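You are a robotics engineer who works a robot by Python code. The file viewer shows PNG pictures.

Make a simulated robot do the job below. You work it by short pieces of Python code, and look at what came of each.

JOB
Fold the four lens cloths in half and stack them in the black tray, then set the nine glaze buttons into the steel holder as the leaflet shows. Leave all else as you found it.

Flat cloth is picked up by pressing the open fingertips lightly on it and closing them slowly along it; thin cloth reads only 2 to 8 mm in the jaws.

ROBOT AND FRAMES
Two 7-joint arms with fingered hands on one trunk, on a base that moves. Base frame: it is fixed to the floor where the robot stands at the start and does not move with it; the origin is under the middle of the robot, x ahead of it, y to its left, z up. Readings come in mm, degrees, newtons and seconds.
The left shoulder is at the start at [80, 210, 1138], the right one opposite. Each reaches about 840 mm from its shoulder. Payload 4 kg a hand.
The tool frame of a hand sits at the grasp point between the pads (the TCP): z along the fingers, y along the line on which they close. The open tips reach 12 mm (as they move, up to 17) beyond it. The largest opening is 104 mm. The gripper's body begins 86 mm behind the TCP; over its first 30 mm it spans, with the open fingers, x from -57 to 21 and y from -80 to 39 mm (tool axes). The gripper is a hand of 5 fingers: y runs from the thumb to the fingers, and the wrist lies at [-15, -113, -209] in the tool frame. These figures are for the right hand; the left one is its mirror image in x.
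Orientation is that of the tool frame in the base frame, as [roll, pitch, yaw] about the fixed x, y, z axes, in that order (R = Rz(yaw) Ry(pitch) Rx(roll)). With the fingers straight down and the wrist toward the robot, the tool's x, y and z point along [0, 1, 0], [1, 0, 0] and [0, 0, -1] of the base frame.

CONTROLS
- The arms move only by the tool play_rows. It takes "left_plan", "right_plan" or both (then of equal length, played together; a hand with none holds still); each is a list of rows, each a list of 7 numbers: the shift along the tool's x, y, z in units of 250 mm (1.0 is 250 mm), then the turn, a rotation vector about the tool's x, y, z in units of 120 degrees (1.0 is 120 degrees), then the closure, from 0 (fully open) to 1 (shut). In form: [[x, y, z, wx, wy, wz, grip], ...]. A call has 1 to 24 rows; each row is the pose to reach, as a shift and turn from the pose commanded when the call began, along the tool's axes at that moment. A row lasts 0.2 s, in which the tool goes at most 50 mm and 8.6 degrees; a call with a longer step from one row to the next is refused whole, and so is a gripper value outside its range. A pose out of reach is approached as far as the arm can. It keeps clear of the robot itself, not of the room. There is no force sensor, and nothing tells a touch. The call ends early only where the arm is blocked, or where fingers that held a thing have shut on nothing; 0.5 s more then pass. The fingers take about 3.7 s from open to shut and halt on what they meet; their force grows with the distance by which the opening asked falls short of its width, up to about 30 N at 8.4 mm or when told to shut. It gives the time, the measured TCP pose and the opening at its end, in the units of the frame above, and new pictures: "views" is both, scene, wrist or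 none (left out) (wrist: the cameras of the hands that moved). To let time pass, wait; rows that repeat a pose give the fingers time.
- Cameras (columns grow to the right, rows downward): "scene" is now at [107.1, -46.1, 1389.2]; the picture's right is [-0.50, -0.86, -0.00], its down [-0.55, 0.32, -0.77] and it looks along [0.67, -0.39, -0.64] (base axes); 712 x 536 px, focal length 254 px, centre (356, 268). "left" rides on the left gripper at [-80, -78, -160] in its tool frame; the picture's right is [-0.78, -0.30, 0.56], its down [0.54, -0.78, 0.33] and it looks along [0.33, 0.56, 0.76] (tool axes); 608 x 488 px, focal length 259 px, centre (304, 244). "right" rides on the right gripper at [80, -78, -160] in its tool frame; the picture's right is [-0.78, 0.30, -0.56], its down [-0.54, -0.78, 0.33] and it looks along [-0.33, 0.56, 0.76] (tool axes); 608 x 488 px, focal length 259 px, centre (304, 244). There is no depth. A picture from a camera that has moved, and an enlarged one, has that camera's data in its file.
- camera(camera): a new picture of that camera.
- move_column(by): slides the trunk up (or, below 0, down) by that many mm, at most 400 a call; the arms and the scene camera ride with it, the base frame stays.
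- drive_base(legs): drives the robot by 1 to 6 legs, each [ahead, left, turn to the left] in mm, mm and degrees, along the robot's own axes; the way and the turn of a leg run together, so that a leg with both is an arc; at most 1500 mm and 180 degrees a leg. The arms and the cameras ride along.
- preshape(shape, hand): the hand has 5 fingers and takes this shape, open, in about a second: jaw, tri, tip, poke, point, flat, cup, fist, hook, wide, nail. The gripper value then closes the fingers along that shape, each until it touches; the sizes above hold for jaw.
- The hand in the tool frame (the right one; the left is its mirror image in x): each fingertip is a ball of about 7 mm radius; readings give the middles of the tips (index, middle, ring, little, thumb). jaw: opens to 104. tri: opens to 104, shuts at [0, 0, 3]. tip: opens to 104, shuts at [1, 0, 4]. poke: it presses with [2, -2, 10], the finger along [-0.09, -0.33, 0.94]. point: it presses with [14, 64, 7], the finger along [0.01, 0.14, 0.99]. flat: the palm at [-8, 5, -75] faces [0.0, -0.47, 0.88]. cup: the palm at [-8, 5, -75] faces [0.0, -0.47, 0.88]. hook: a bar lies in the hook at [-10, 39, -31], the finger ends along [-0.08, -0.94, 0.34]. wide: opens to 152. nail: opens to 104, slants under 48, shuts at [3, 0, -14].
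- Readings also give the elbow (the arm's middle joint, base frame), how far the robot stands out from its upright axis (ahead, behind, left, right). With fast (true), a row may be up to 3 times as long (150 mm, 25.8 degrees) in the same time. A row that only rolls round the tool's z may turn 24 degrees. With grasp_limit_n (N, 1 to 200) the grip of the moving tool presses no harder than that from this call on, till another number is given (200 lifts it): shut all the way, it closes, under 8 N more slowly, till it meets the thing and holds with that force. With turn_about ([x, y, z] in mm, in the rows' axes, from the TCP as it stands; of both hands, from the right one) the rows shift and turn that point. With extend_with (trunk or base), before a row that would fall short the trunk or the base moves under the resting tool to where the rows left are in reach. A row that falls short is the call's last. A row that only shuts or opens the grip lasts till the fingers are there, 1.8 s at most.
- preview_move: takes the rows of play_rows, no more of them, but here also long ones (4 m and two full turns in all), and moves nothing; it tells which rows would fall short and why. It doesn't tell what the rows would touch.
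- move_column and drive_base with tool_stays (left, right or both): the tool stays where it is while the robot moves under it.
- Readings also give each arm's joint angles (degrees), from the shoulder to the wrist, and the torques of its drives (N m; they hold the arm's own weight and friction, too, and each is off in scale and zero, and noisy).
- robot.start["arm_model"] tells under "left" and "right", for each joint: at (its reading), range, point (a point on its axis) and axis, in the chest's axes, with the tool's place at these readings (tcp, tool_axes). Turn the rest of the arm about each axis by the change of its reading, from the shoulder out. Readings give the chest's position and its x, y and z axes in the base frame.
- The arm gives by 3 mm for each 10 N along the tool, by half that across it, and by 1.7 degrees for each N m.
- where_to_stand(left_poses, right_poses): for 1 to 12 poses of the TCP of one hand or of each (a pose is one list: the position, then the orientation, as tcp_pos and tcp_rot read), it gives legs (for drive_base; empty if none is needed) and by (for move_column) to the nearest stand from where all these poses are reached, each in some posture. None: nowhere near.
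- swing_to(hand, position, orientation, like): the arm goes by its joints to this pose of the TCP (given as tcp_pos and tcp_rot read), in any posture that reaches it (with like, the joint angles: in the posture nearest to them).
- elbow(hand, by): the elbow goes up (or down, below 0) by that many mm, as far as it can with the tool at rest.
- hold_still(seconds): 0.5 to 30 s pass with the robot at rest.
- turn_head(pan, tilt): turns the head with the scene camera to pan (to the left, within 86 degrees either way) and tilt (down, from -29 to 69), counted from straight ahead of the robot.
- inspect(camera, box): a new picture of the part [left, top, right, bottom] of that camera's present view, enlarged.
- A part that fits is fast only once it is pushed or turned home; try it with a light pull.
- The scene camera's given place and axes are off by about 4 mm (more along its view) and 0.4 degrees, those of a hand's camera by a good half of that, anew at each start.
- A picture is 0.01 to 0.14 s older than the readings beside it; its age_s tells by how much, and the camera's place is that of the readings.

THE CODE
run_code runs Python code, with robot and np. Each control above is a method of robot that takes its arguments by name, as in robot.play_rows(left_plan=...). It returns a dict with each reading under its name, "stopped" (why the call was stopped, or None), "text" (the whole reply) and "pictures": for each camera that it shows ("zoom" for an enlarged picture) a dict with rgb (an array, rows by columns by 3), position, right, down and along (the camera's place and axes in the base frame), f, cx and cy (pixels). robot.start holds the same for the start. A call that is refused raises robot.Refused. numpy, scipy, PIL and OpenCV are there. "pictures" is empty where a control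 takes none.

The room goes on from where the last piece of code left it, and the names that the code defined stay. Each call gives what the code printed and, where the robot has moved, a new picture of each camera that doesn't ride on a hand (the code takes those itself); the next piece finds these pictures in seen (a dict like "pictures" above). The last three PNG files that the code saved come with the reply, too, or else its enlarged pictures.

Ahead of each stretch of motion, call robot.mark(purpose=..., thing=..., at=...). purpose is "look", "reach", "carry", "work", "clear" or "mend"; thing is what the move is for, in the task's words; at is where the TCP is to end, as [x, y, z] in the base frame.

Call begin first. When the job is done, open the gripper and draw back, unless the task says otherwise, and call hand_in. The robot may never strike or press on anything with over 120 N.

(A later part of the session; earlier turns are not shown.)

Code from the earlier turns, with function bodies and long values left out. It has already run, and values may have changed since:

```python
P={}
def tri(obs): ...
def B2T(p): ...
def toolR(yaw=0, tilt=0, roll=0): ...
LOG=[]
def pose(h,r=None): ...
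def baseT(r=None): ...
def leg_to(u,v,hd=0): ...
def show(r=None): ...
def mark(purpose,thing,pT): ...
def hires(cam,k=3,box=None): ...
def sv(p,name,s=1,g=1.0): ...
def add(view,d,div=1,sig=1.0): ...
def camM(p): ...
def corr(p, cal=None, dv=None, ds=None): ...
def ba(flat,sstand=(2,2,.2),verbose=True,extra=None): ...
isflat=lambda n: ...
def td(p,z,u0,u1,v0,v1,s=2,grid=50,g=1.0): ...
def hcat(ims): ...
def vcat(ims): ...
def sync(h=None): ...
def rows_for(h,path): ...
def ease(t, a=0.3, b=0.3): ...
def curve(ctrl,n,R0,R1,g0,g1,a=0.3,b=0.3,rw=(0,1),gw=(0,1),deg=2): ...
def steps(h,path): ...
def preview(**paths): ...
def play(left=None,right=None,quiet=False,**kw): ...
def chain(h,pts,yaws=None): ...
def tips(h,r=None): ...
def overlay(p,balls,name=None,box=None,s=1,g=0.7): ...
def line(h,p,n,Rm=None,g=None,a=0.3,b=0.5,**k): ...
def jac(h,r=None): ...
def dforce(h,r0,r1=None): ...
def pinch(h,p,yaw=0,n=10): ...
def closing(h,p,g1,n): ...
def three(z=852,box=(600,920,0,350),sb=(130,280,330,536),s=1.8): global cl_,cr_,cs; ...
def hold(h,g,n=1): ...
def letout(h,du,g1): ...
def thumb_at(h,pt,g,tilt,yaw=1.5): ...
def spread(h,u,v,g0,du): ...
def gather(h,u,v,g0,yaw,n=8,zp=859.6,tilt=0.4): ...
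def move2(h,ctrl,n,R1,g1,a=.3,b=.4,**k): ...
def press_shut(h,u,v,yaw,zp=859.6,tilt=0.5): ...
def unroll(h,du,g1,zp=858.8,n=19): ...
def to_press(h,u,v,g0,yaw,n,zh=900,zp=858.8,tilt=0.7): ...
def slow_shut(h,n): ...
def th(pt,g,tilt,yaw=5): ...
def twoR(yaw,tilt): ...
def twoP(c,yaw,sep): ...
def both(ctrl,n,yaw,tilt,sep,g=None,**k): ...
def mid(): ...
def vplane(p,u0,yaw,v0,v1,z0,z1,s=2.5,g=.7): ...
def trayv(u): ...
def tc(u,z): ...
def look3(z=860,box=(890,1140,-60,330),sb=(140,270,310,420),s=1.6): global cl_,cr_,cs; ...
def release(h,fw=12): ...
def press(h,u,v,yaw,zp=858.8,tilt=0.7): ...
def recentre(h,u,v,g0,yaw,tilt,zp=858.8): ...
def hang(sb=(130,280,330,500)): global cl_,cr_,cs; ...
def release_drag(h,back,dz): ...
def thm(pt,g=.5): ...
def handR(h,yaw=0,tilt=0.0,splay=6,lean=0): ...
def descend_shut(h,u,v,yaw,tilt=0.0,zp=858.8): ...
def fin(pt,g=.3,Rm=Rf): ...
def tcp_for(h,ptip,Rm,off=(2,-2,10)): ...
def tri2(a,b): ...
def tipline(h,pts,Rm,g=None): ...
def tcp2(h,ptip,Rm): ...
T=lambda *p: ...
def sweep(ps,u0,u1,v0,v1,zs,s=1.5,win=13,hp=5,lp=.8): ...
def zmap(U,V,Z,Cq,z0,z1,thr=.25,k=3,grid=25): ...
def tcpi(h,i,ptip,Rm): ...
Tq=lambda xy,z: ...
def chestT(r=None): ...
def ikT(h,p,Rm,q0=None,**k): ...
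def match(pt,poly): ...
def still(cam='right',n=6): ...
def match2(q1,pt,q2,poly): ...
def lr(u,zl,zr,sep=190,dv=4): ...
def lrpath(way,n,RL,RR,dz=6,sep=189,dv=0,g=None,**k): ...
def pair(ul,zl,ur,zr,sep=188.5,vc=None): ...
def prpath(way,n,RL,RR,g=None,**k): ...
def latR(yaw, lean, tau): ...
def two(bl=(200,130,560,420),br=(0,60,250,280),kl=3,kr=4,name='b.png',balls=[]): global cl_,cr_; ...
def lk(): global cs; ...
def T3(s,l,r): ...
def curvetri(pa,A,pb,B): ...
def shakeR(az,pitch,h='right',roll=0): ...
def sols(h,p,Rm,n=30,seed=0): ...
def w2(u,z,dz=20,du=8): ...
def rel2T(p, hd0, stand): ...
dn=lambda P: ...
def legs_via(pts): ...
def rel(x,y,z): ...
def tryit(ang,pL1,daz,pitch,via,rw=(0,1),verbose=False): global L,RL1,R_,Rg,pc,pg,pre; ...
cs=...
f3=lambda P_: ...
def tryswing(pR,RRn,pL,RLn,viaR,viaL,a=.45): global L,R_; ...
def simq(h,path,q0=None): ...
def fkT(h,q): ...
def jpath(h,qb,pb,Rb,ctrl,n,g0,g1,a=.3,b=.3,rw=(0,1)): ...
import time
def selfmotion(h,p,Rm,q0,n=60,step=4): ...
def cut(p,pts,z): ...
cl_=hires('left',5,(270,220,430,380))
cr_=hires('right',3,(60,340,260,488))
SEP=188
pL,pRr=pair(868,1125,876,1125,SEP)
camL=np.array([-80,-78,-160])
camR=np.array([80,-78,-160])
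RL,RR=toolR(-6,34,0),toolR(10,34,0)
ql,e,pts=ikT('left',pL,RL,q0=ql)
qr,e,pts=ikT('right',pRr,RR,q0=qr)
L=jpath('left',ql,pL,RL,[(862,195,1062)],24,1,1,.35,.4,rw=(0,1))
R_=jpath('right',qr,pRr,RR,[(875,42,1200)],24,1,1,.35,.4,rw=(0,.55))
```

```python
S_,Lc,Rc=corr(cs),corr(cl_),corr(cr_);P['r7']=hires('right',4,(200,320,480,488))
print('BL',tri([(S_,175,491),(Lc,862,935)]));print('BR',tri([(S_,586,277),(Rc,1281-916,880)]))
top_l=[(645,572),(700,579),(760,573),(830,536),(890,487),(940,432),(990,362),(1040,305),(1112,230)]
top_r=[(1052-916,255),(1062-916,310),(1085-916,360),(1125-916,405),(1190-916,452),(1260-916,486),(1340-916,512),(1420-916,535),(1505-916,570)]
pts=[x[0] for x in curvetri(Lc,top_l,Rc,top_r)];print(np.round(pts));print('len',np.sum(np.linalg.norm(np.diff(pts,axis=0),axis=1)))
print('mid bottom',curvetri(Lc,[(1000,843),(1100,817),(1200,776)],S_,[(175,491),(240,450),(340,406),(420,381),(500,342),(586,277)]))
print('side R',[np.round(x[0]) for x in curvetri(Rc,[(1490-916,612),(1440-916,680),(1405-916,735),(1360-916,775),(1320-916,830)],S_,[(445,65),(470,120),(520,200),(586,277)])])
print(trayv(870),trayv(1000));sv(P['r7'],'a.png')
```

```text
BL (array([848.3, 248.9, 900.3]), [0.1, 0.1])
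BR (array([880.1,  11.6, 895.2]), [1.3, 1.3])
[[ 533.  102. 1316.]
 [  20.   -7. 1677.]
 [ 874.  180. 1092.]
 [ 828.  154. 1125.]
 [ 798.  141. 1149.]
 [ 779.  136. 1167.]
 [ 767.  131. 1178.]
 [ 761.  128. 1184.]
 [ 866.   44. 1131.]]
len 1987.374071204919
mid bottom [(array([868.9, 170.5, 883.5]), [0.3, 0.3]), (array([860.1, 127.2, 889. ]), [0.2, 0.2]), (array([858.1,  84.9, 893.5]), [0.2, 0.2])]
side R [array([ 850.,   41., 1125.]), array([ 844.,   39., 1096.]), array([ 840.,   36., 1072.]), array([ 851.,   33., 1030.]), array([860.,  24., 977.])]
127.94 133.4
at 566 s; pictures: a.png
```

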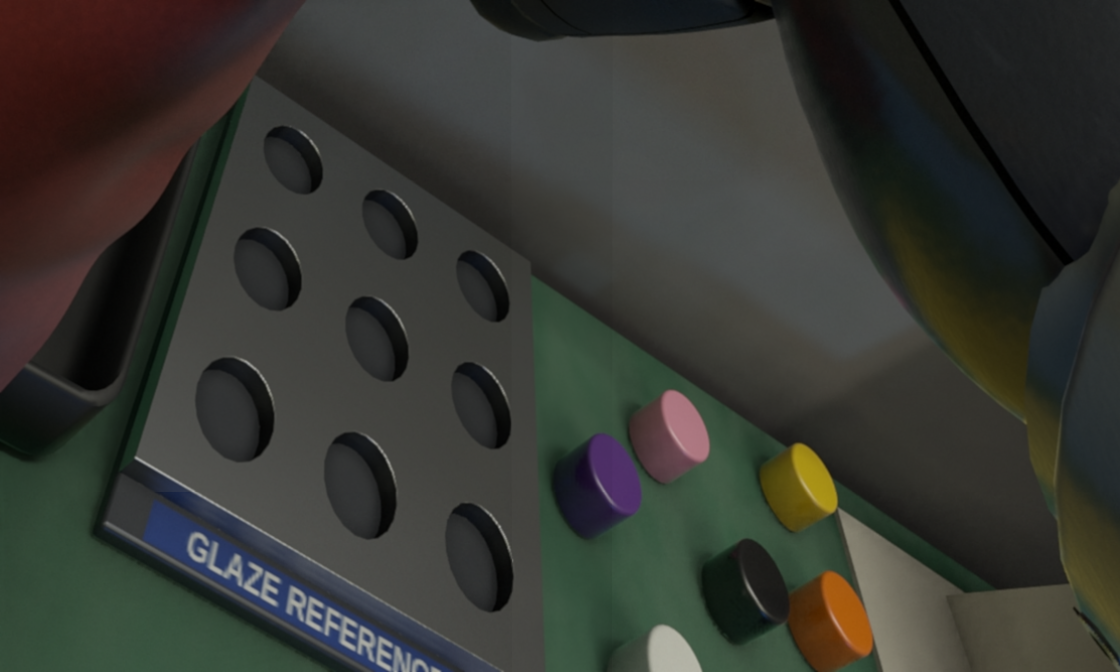

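```python
top_s=[(42,186),(70,195),(100,199),(150,202),(220,183),(260,163),(300,140),(330,116),(360,92),(420,63)]
pts=[x[0] for x in curvetri(S_,top_s,Lc,[(645,572),(670,576),(700,579),(730,579),(760,573),(795,557),(830,536),(860,513),(890,487),(915,460),(940,432),(965,397),(990,362),(1015,330),(1040,305),(1075,272),(1112,230)])]
pts=[pose('left')[0]]+pts+[pose('right')[0]];print(np.round(pts));print('len',np.sum(np.linalg.norm(np.diff(pts,axis=0),axis=1)))
i0=[i for i,r in enumerate(LOG) if 'right_tcp_pos' in r and 400<r['time_s']<500]
for i in i0:
    r=LOG[i];print(round(r['time_s']),np.round(B2T(np.array(r['left_tcp_pos']))),np.round(B2T(np.array(r['right_tcp_pos']))),r['left_finger_gap'],r['right_finger_gap'])
```

```text
[[ 867.  222. 1126.]
 [ 876.  215. 1118.]
 [ 868.  206. 1116.]
 [ 869.  198. 1107.]
 [ 864.  181. 1100.]
 [ 866.  154. 1095.]
 [ 884.  140. 1083.]
 [ 915.  127. 1061.]
 [ 999.  126.  996.]
 [1113.  124.  909.]
 [1136.   80.  898.]
 [ 877.   35. 1125.]]
len 799.5939059699838
402 [941. 175. 903.] [958.  28. 965.] 5.2 28.9
408 [ 864.  140. 1144.] [ 850.  -36. 1000.] 4.6 46.4
414 [ 865.  141. 1144.] [808. 132. 998.] 4.6 30.0
417 [ 865.  141. 1144.] [843. 161. 993.] 4.6 0.0
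425 [ 866.  170. 1140.] [ 872.   49. 1216.] 4.8 0.0
432 [ 835.  214. 1040.] [ 872.   50. 1215.] 38.1 0.0
442 [ 806.  163. 1056.] [ 872.   49. 1215.] 31.3 0.0
445 [ 831.  134. 1039.] [ 872.   49. 1215.] 0.0 0.0
454 [ 867.  227. 1108.] [ 876.   28. 1108.] 0.0 0.0
460 [1058.  235. 1032.] [1066.   37. 1052.] 0.0 0.0
465 [1028.  234.  914.] [1022.   34.  925.] 0.0 0.0
467 [996. 232. 896.] [986.  33. 894.] 0.0 0.0
470 [956. 237. 964.] [962.  26. 963.] 30.1 27.1
473 [816. 121. 964.] [845. -77. 965.] 70.8 73.2
478 [ 760. -612.  965.] [ 753. -812.  965.] 70.8 73.3
484 [ 759. -610.  860.] [ 763. -814.  861.] 9.4 4.3
487 [ 759. -610.  861.] [ 758. -814.  871.] 7.8 71.8
491 [ 759. -610.  861.] [ 778. -801.  882.] 7.6 72.6
496 [ 758. -610.  861.] [ 769. -797.  862.] 7.6 4.3
499 [ 765. -605. 1034.] [ 765. -803. 1035.] 7.0 2.2
at 566 s; pictures: none, as the robot has not moved
```

```python
SEP=196
W=lambda u,z:w2(u,z,dz=4,du=8)
pp=prpath([W(915,1116),W(985,1084),W(1035,1059),W(1059,1052)],20,toolR(-5,12,0),toolR(8,12,0),a=.25,b=.45)
r=preview(**pp)
print([round(np.linalg.norm(x[0]+x[1]@camL-y[0]-y[1]@camR)) for x,y in zip(pp['left'],pp['right'])])
if 'every row' in r['text']:
    mark('carry','red lens cloth: lay its lower half on the stack',pp['left'][-1][0])
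    play(**pp);time.sleep(1);look3(z=872)
```

```text
{'left': array([13. ,  1.3]), 'right': array([13. ,  1.3])} every row is in reach
left fingertips at the last pose, as now bent (base frame): [[1070.0, -183.0, 1047.0], [1068.0, -161.0, 1048.0], [1079.0, -148.0, 1051.0], [1085.0, -135.0, 1063.0], [1068.0, -173.0, 1049.0]]
right fingertips at the last pose, as now bent (base frame): [[1007.0, -350.0, 1051.0], [1004.0, -369.0, 1049.0], [995.0, -384.0, 1054.0], [991.0, -399.0, 1066.0], [1004.0, -359.0, 1054.0]]
[73, 73, 74, 75, 75, 75, 75, 74, 73, 72, 70, 69, 68, 67, 66, 65, 64, 63, 62, 62]
t 570.9 stopped None base [324.3  50.    2.3] chest z 1240.2
left [1055.4  233.8 1049.9] rot [ -0.4 -12.1  -4.8] gap 0.0 elbow [ 645.6  187.  1086. ] q [-17.1, 62.4, 30.2, 60.5, -14.3, -68.9, -18.4]
    tips [[-8.6, 6.2, 4.7], [11.4, -4.3, 2.0], [27.8, 0.1, 0.0], [42.1, 2.2, -12.0], [0.0, 2.2, 1.7]] tq [0.41, 19.97, -1.88, 7.6, 0.43, 1.06, 0.07]
right [1063.3   37.5 1054.1] rot [  0.9 -12.3   8. ] gap 0.0 elbow [ 700.1 -201.4 1153. ] q [7.7, 74.9, -59.6, 54.4, 31.4, -62.7, 36.4]
    tips [[7.6, 3.3, 4.3], [-11.6, 4.1, 7.2], [-27.3, -1.9, 0.4], [-43.0, 2.1, -12.5], [-1.3, 2.0, -0.5]] tq [-0.1, 14.01, 2.71, 3.61, -0.42, 0.69, -0.19]
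left err [ 0.4  0.  -0.1] [ 0.1 -0.1  0.2]
right err [ 0.3 -0.5  0.1] [ 0.  -0.3 -0. ]
at 571 s; pictures: scene, a.png, b.png
```

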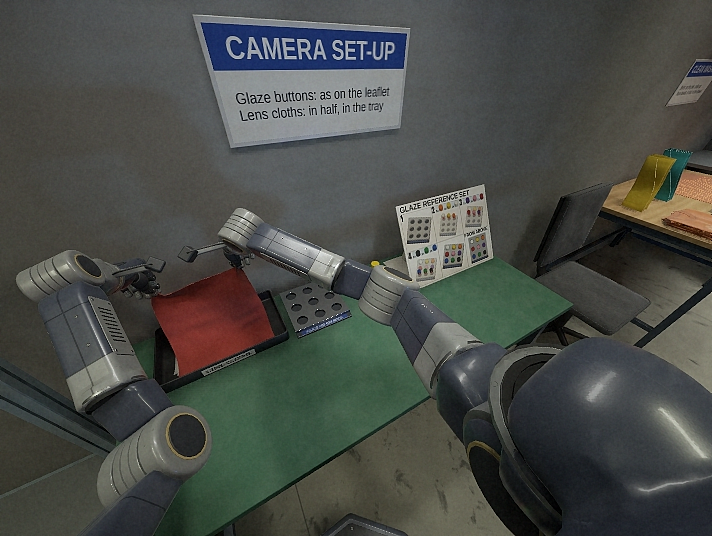

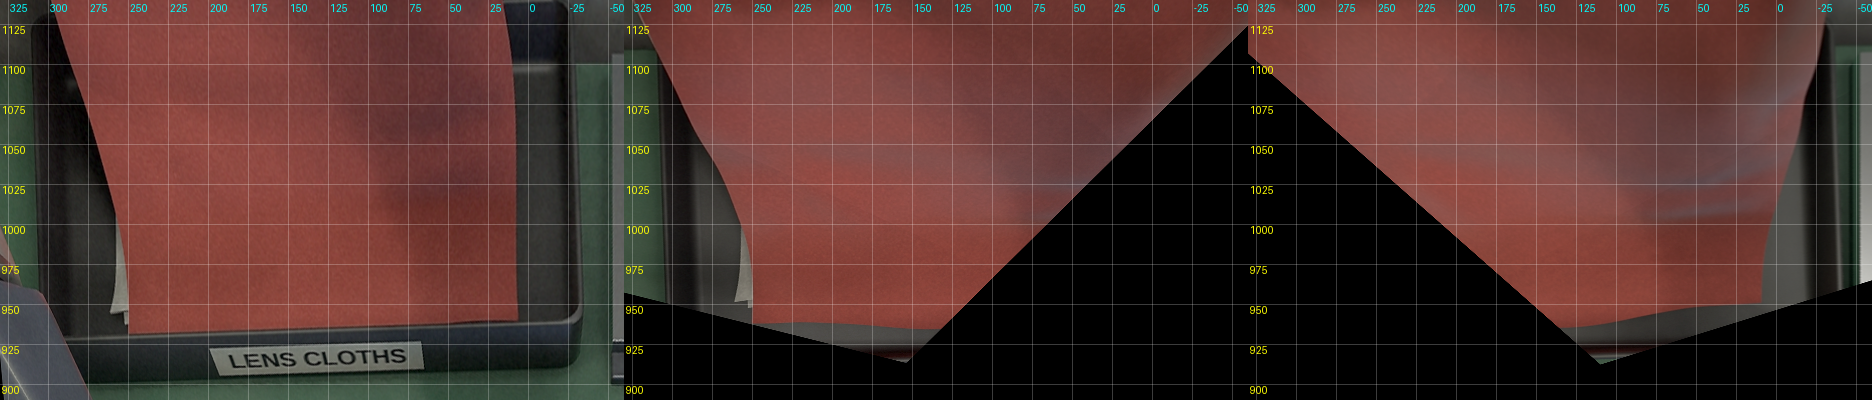

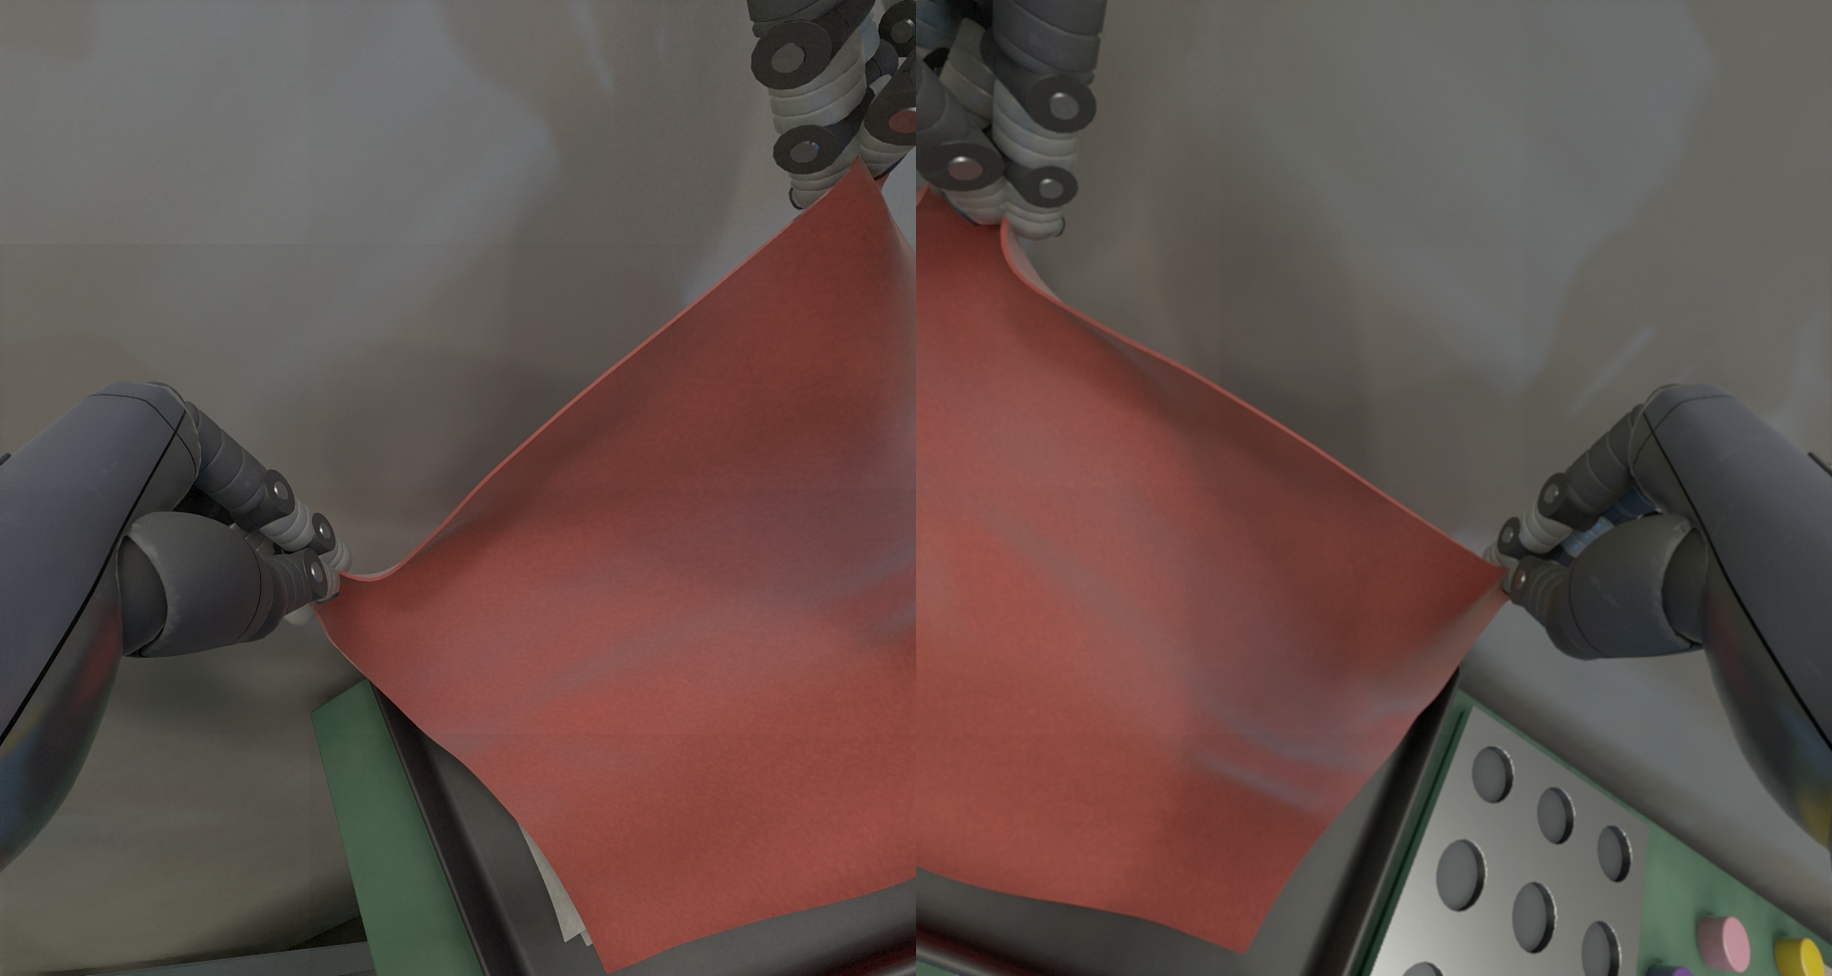

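```python
pp=prpath([w2(1074,1052,dz=2,du=6)],6,toolR(-5,14,0),toolR(8,14,0),a=.3,b=.4)
r=preview(**pp)
if 'every row' in r['text']:
    mark('carry','red lens cloth: line its lower edge up with the stack',pp['left'][-1][0])
    play(**pp);time.sleep(1);look3(z=872)
```

```text
{'left': array([3.4, 0.4]), 'right': array([3. , 0.4])} every row is in reach
left fingertips at the last pose, as now bent (base frame): [[1085.0, -189.0, 1048.0], [1083.0, -167.0, 1049.0], [1094.0, -153.0, 1052.0], [1099.0, -140.0, 1064.0], [1084.0, -179.0, 1050.0]]
right fingertips at the last pose, as now bent (base frame): [[1021.0, -355.0, 1050.0], [1018.0, -374.0, 1048.0], [1008.0, -388.0, 1053.0], [1004.0, -404.0, 1065.0], [1017.0, -364.0, 1054.0]]
t 572.7 stopped None base [324.3  50.    2.3] chest z 1240.3
left [1070.2  234.8 1051.7] rot [ -0.4 -14.   -4.8] gap 0.0 elbow [ 649.5  190.7 1091. ] q [-16.1, 63.5, 30.0, 57.3, -13.7, -65.3, -18.6]
    tips [[-8.6, 6.2, 4.7], [11.4, -4.3, 2.0], [27.8, 0.1, 0.0], [42.1, 2.2, -12.0], [0.0, 2.2, 1.7]] tq [0.11, 20.11, -1.99, 8.11, 0.36, 1.1, 0.06]
right [1077.    38.7 1052.7] rot [  1.1 -13.9   8. ] gap 0.0 elbow [ 702.  -195.3 1154. ] q [6.5, 75.2, -59.3, 51.1, 30.7, -59.4, 35.8]
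    tips [[7.6, 3.3, 4.3], [-11.6, 4.1, 7.2], [-27.3, -1.9, 0.4], [-43.0, 2.1, -12.5], [-1.3, 2.0, -0.5]] tq [-0.15, 14.93, 2.4, 3.29, -0.41, 0.68, -0.13]
left err [-0.8  0.3  0.7] [ 0.2 -0.   0.2]
right err [ 0.   0.1 -0.3] [0.1 0.1 0.1]
at 573 s; pictures: scene, a.png, b.png
```

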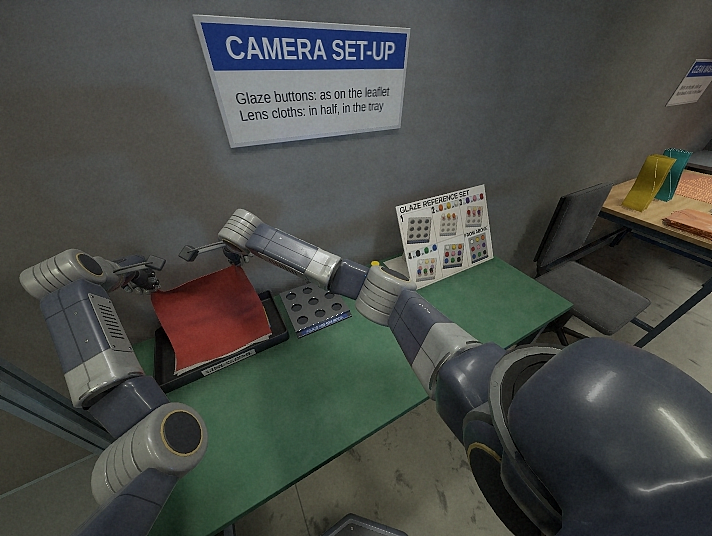

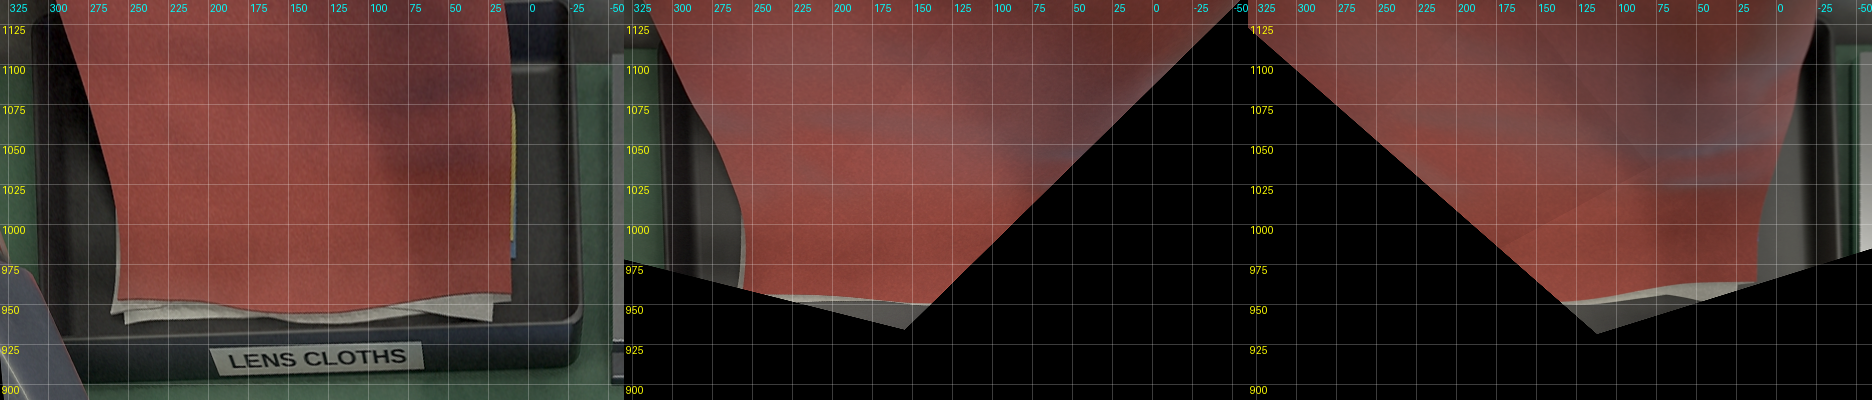

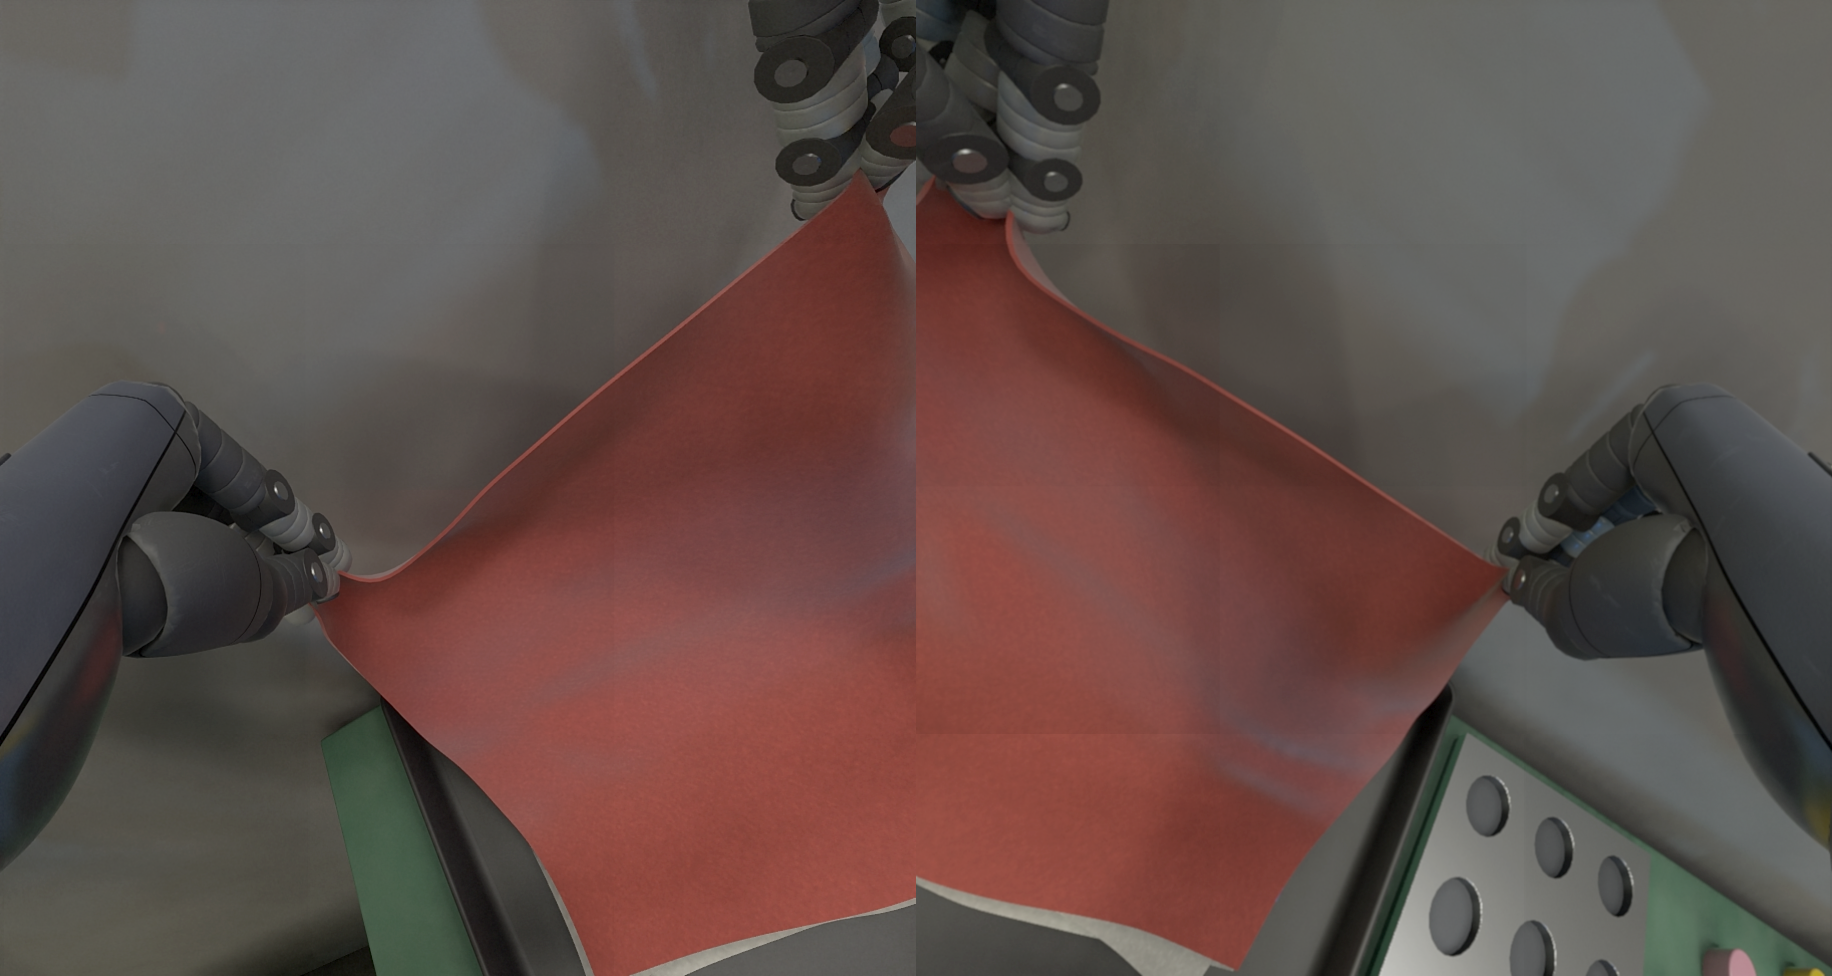

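```python
pp=prpath([(1081,1024,1087,1026,SEP),(1093,979,1099,981,SEP),(1054,957,1060,958,SEP),(1017,927,1023,928,SEP)],20,toolR(-5,20,0),toolR(8,20,0),a=.25,b=.4)
r=preview(**pp)
if 'every row' in r['text']:
    mark('work','red lens cloth: fold in half',pp['left'][-1][0])
    play(**pp);time.sleep(1);look3(z=880)
```

```text
{'left': array([10.2,  0.4]), 'right': array([10.2,  0.4])} every row is in reach
left fingertips at the last pose, as now bent (base frame): [[1034.0, -171.0, 925.0], [1033.0, -149.0, 924.0], [1043.0, -135.0, 928.0], [1047.0, -122.0, 939.0], [1033.0, -161.0, 926.0]]
right fingertips at the last pose, as now bent (base frame): [[970.0, -338.0, 925.0], [967.0, -357.0, 924.0], [957.0, -370.0, 928.0], [952.0, -386.0, 940.0], [966.0, -346.0, 929.0]]
t 577.3 stopped None base [324.3  50.    2.3] chest z 1240.6
left [1016.8  232.1  926.7] rot [ -0.9 -19.9  -4.8] gap 0.0 elbow [559.3 190.3 997. ] q [-22.9, 38.9, 34.7, 71.3, -1.6, -49.8, -23.2]
    tips [[-6.7, 7.0, 5.5], [11.4, -4.3, 2.0], [27.8, 0.1, 0.0], [42.1, 2.2, -12.0], [0.0, 2.2, 1.7]] tq [0.18, 16.1, -1.75, 8.68, 0.53, 1.22, 0.07]
right [1023.2   36.2  928. ] rot [  1.2 -19.6   7.9] gap 0.0 elbow [ 647.7 -226.6 1062. ] q [14.7, 54.9, -68.1, 66.0, 7.8, -50.5, 52.3]
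    tips [[7.6, 3.3, 4.3], [-11.6, 4.1, 7.2], [-27.3, -1.9, 0.4], [-43.0, 2.1, -12.5], [-1.3, 2.0, -0.5]] tq [-0.3, 11.87, 2.76, 4.27, -0.44, 0.57, -0.12]
left err [-0.2 -0.1 -0.3] [-0.1  0.1  0.1]
right err [ 0.2 -0.1  0. ] [-0.3  0.4 -0.1]
at 577 s; pictures: scene, a.png, b.png
```

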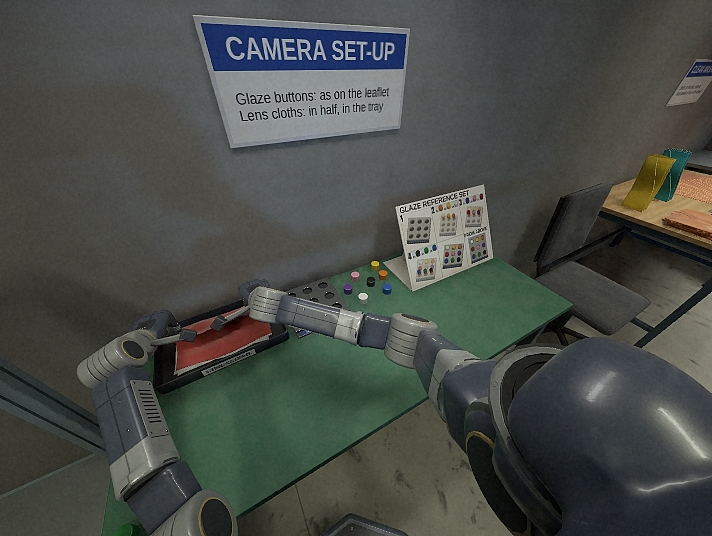

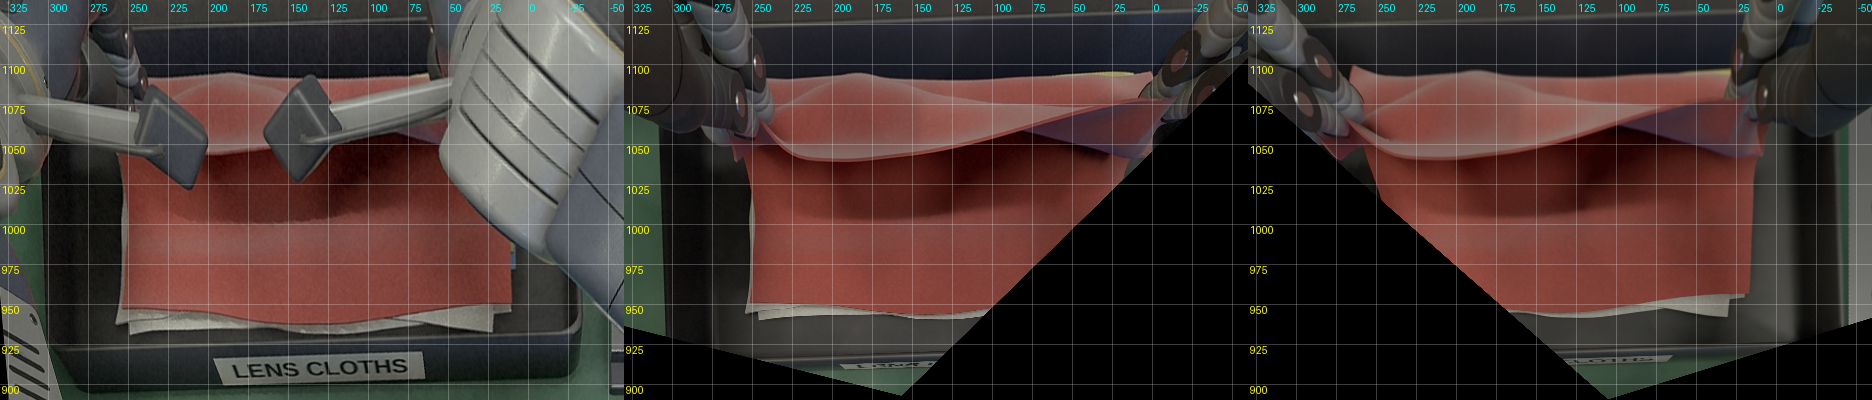

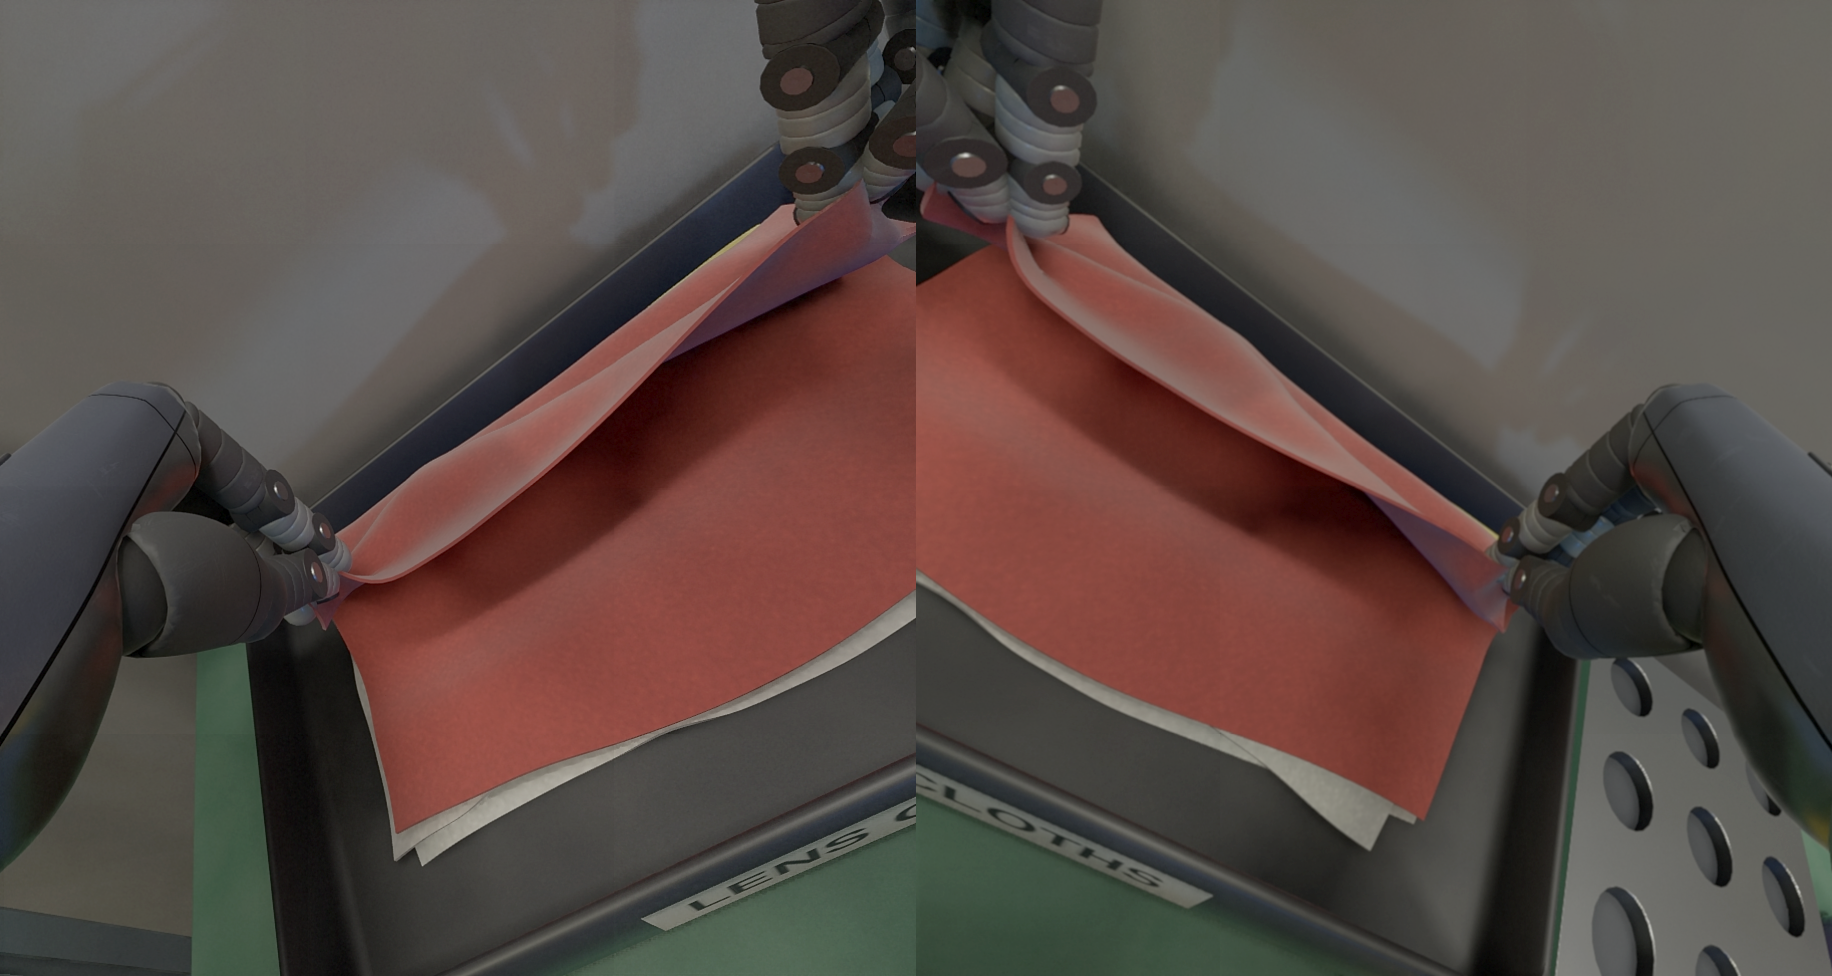

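```python
pp=prpath([(1000,910,1005,911,SEP),(988,899,993,899,SEP)],9,toolR(-5,22,0),toolR(8,22,0),a=.3,b=.45)
mark('work','red lens cloth: fold in half',pp['left'][-1][0])
play(**pp);time.sleep(1);look3(z=876)
```

```text
t 579.5 stopped None base [324.3  50.    2.3] chest z 1240.6
left [987.9 230.6 899.3] rot [ -0.9 -21.9  -5. ] gap 0.0 elbow [520.9 197.6 973. ] q [-25.8, 30.2, 35.2, 76.7, 2.7, -45.4, -23.0]
    tips [[-6.7, 7.0, 5.5], [11.4, -4.3, 2.0], [27.8, 0.1, 0.0], [42.1, 2.2, -12.0], [0.0, 2.2, 1.7]] tq [0.29, 14.49, -1.57, 8.93, 0.41, 1.12, 0.1]
right [993.   34.5 898.9] rot [  1.3 -21.9   7.9] gap 0.0 elbow [ 617.8 -235.3 1031. ] q [18.5, 47.0, -70.3, 71.8, -2.4, -49.4, 56.6]
    tips [[7.8, 2.1, 4.3], [-11.6, 4.1, 7.2], [-27.3, -1.9, 0.4], [-43.0, 2.1, -12.5], [-1.3, 2.0, -0.5]] tq [0.18, 9.79, 2.45, 4.93, -0.57, 0.53, -0.2]
left err [-0.1 -0.3  0.3] [0.1 0.1 0. ]
right err [ 0.  -0.5 -0.1] [-0.2  0.1 -0. ]
at 580 s; pictures: scene, a.png, b.png
```

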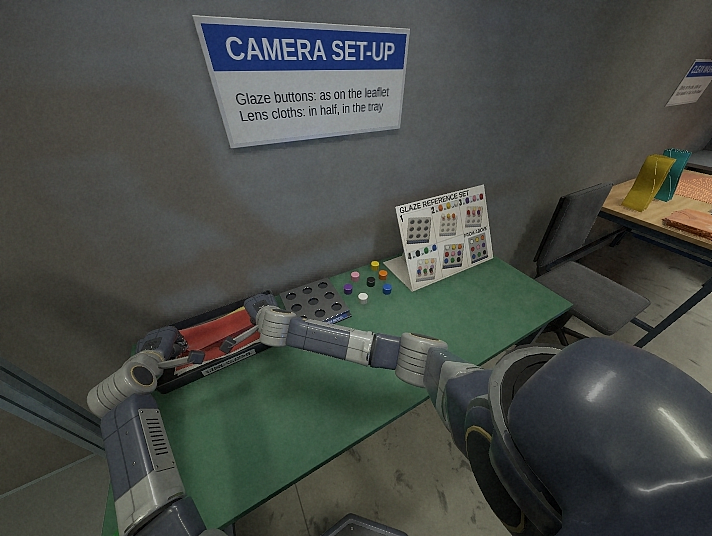

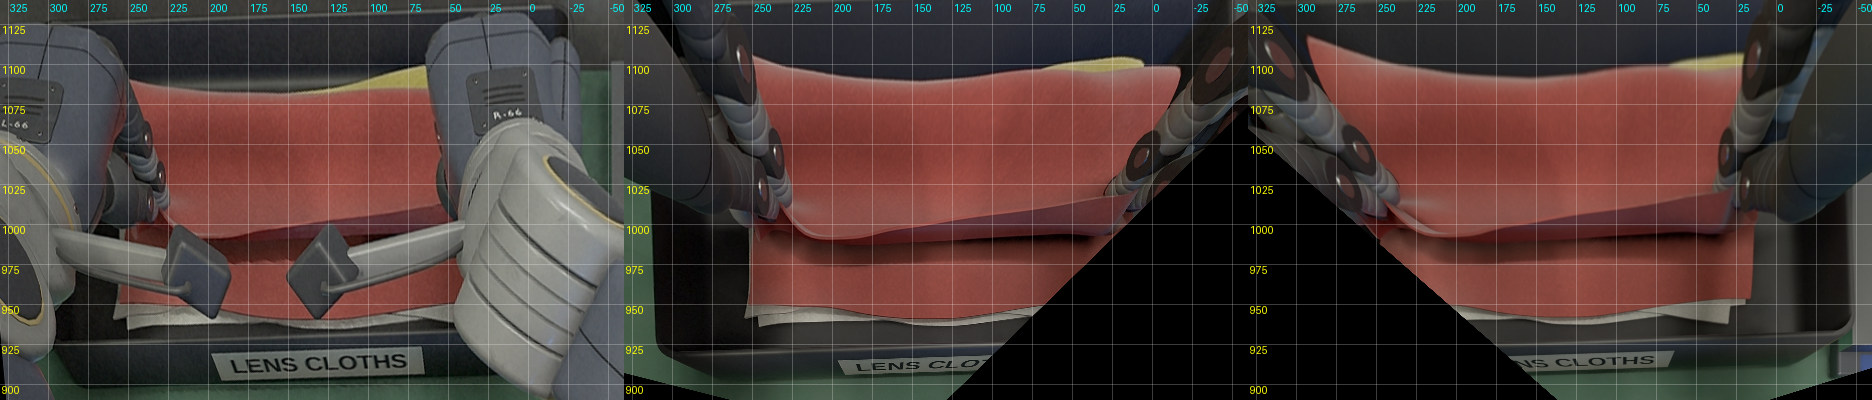

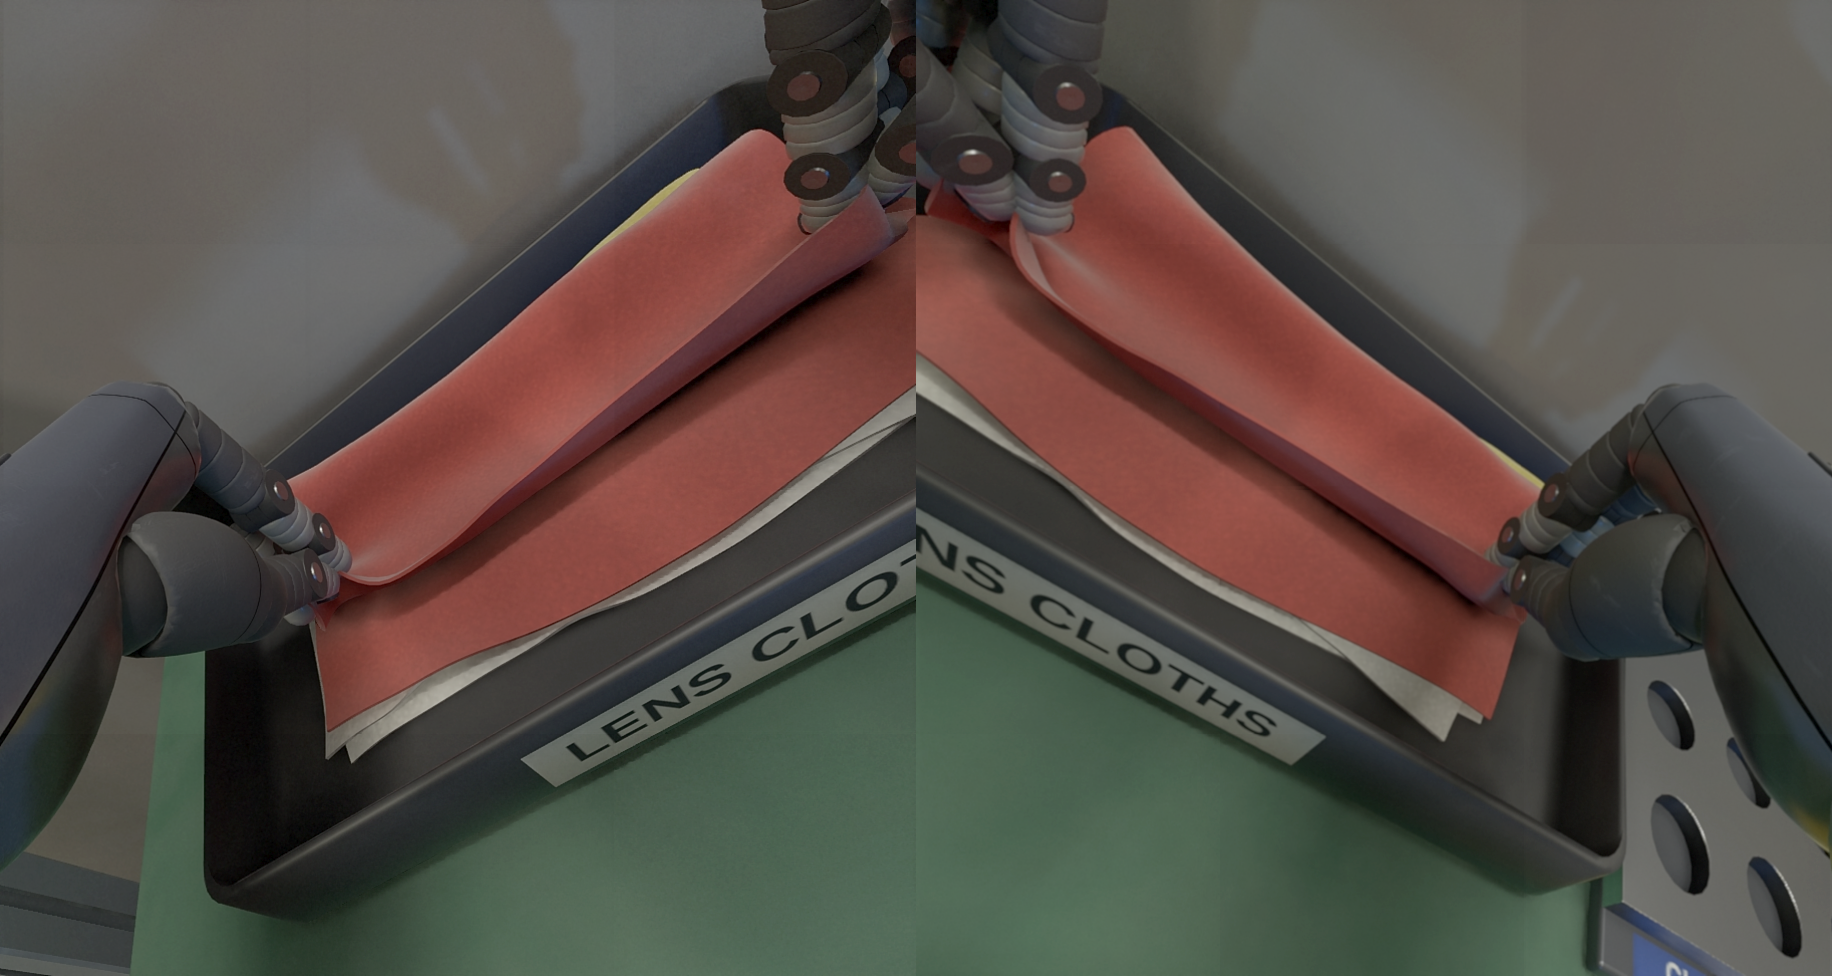

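```python
seq=[(993,894,22,1),(988,892,22,1),(985,891,21,.93),(983,891,20,.87),(981,893,18.5,.82),(979,898,17,.78),(976,907,15,.75),(972,919,13,.73),(967,933,11.5,.72),(962,947,10.5,.72),(958,958,10,.72),(956,964,10,.72)]
L=[];R_=[]
for i,(u,z,t,g) in enumerate(seq):
    sep=SEP+max(0,i-2)*1.2
    a,b=pair(u-9,z+3,u-4,z+3,sep)
    L.append((a,toolR(-5,t,0),g));R_.append((b,toolR(8,t,0),g))
r=preview(left=L,right=R_)
if 'every row' in r['text']:
    mark('clear','red lens cloth',L[-1][0])
    play(left=L,right=R_);time.sleep(1);look3(z=876)
```

```text
{'left': array([14.9,  2. ]), 'right': array([14.9,  2. ])} every row is in reach
left fingertips at the last pose, as now bent (base frame): [[970.0, -142.0, 964.0], [968.0, -120.0, 965.0], [979.0, -107.0, 967.0], [985.0, -94.0, 980.0], [968.0, -133.0, 966.0]]
right fingertips at the last pose, as now bent (base frame): [[900.0, -319.0, 963.0], [898.0, -338.0, 962.0], [888.0, -352.0, 967.0], [885.0, -368.0, 979.0], [897.0, -327.0, 967.0]]
t 582.6 stopped None base [324.3  50.    2.3] chest z 1241.0
left [946.5 234.3 967.5] rot [ -0.4 -10.1  -4.8] gap 28.9 elbow [554.1 181.7 996. ] q [-26.1, 38.5, 34.7, 87.5, -7.6, -73.8, -19.4]
    tips [[-6.4, 21.6, 3.8], [11.2, 21.0, 3.6], [27.6, 21.5, 0.4], [42.6, 25.0, -11.6], [0.2, -22.2, 2.6]] tq [0.22, 15.47, -1.82, 7.72, 0.46, 1.04, 0.08]
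right [952.2  27.6 966.6] rot [ 0.6 -9.9  8.1] gap 28.3 elbow [ 645. -247. 1068.] q [19.5, 56.3, -67.0, 82.5, 18.8, -70.8, 46.6]
    tips [[6.6, 21.9, 4.2], [-11.5, 21.9, 4.0], [-27.9, 21.5, -0.3], [-43.5, 24.2, -11.7], [-0.1, -22.3, 2.8]] tq [0.16, 10.79, 2.94, 3.8, -0.5, 0.62, -0.09]
left err [-0.5 -0.4  0.5] [-0.  -0.1  0.2]
right err [ 0.2 -0.3 -0.4] [-0.1  0.1  0.1]
at 583 s; pictures: scene, a.png, b.png
```

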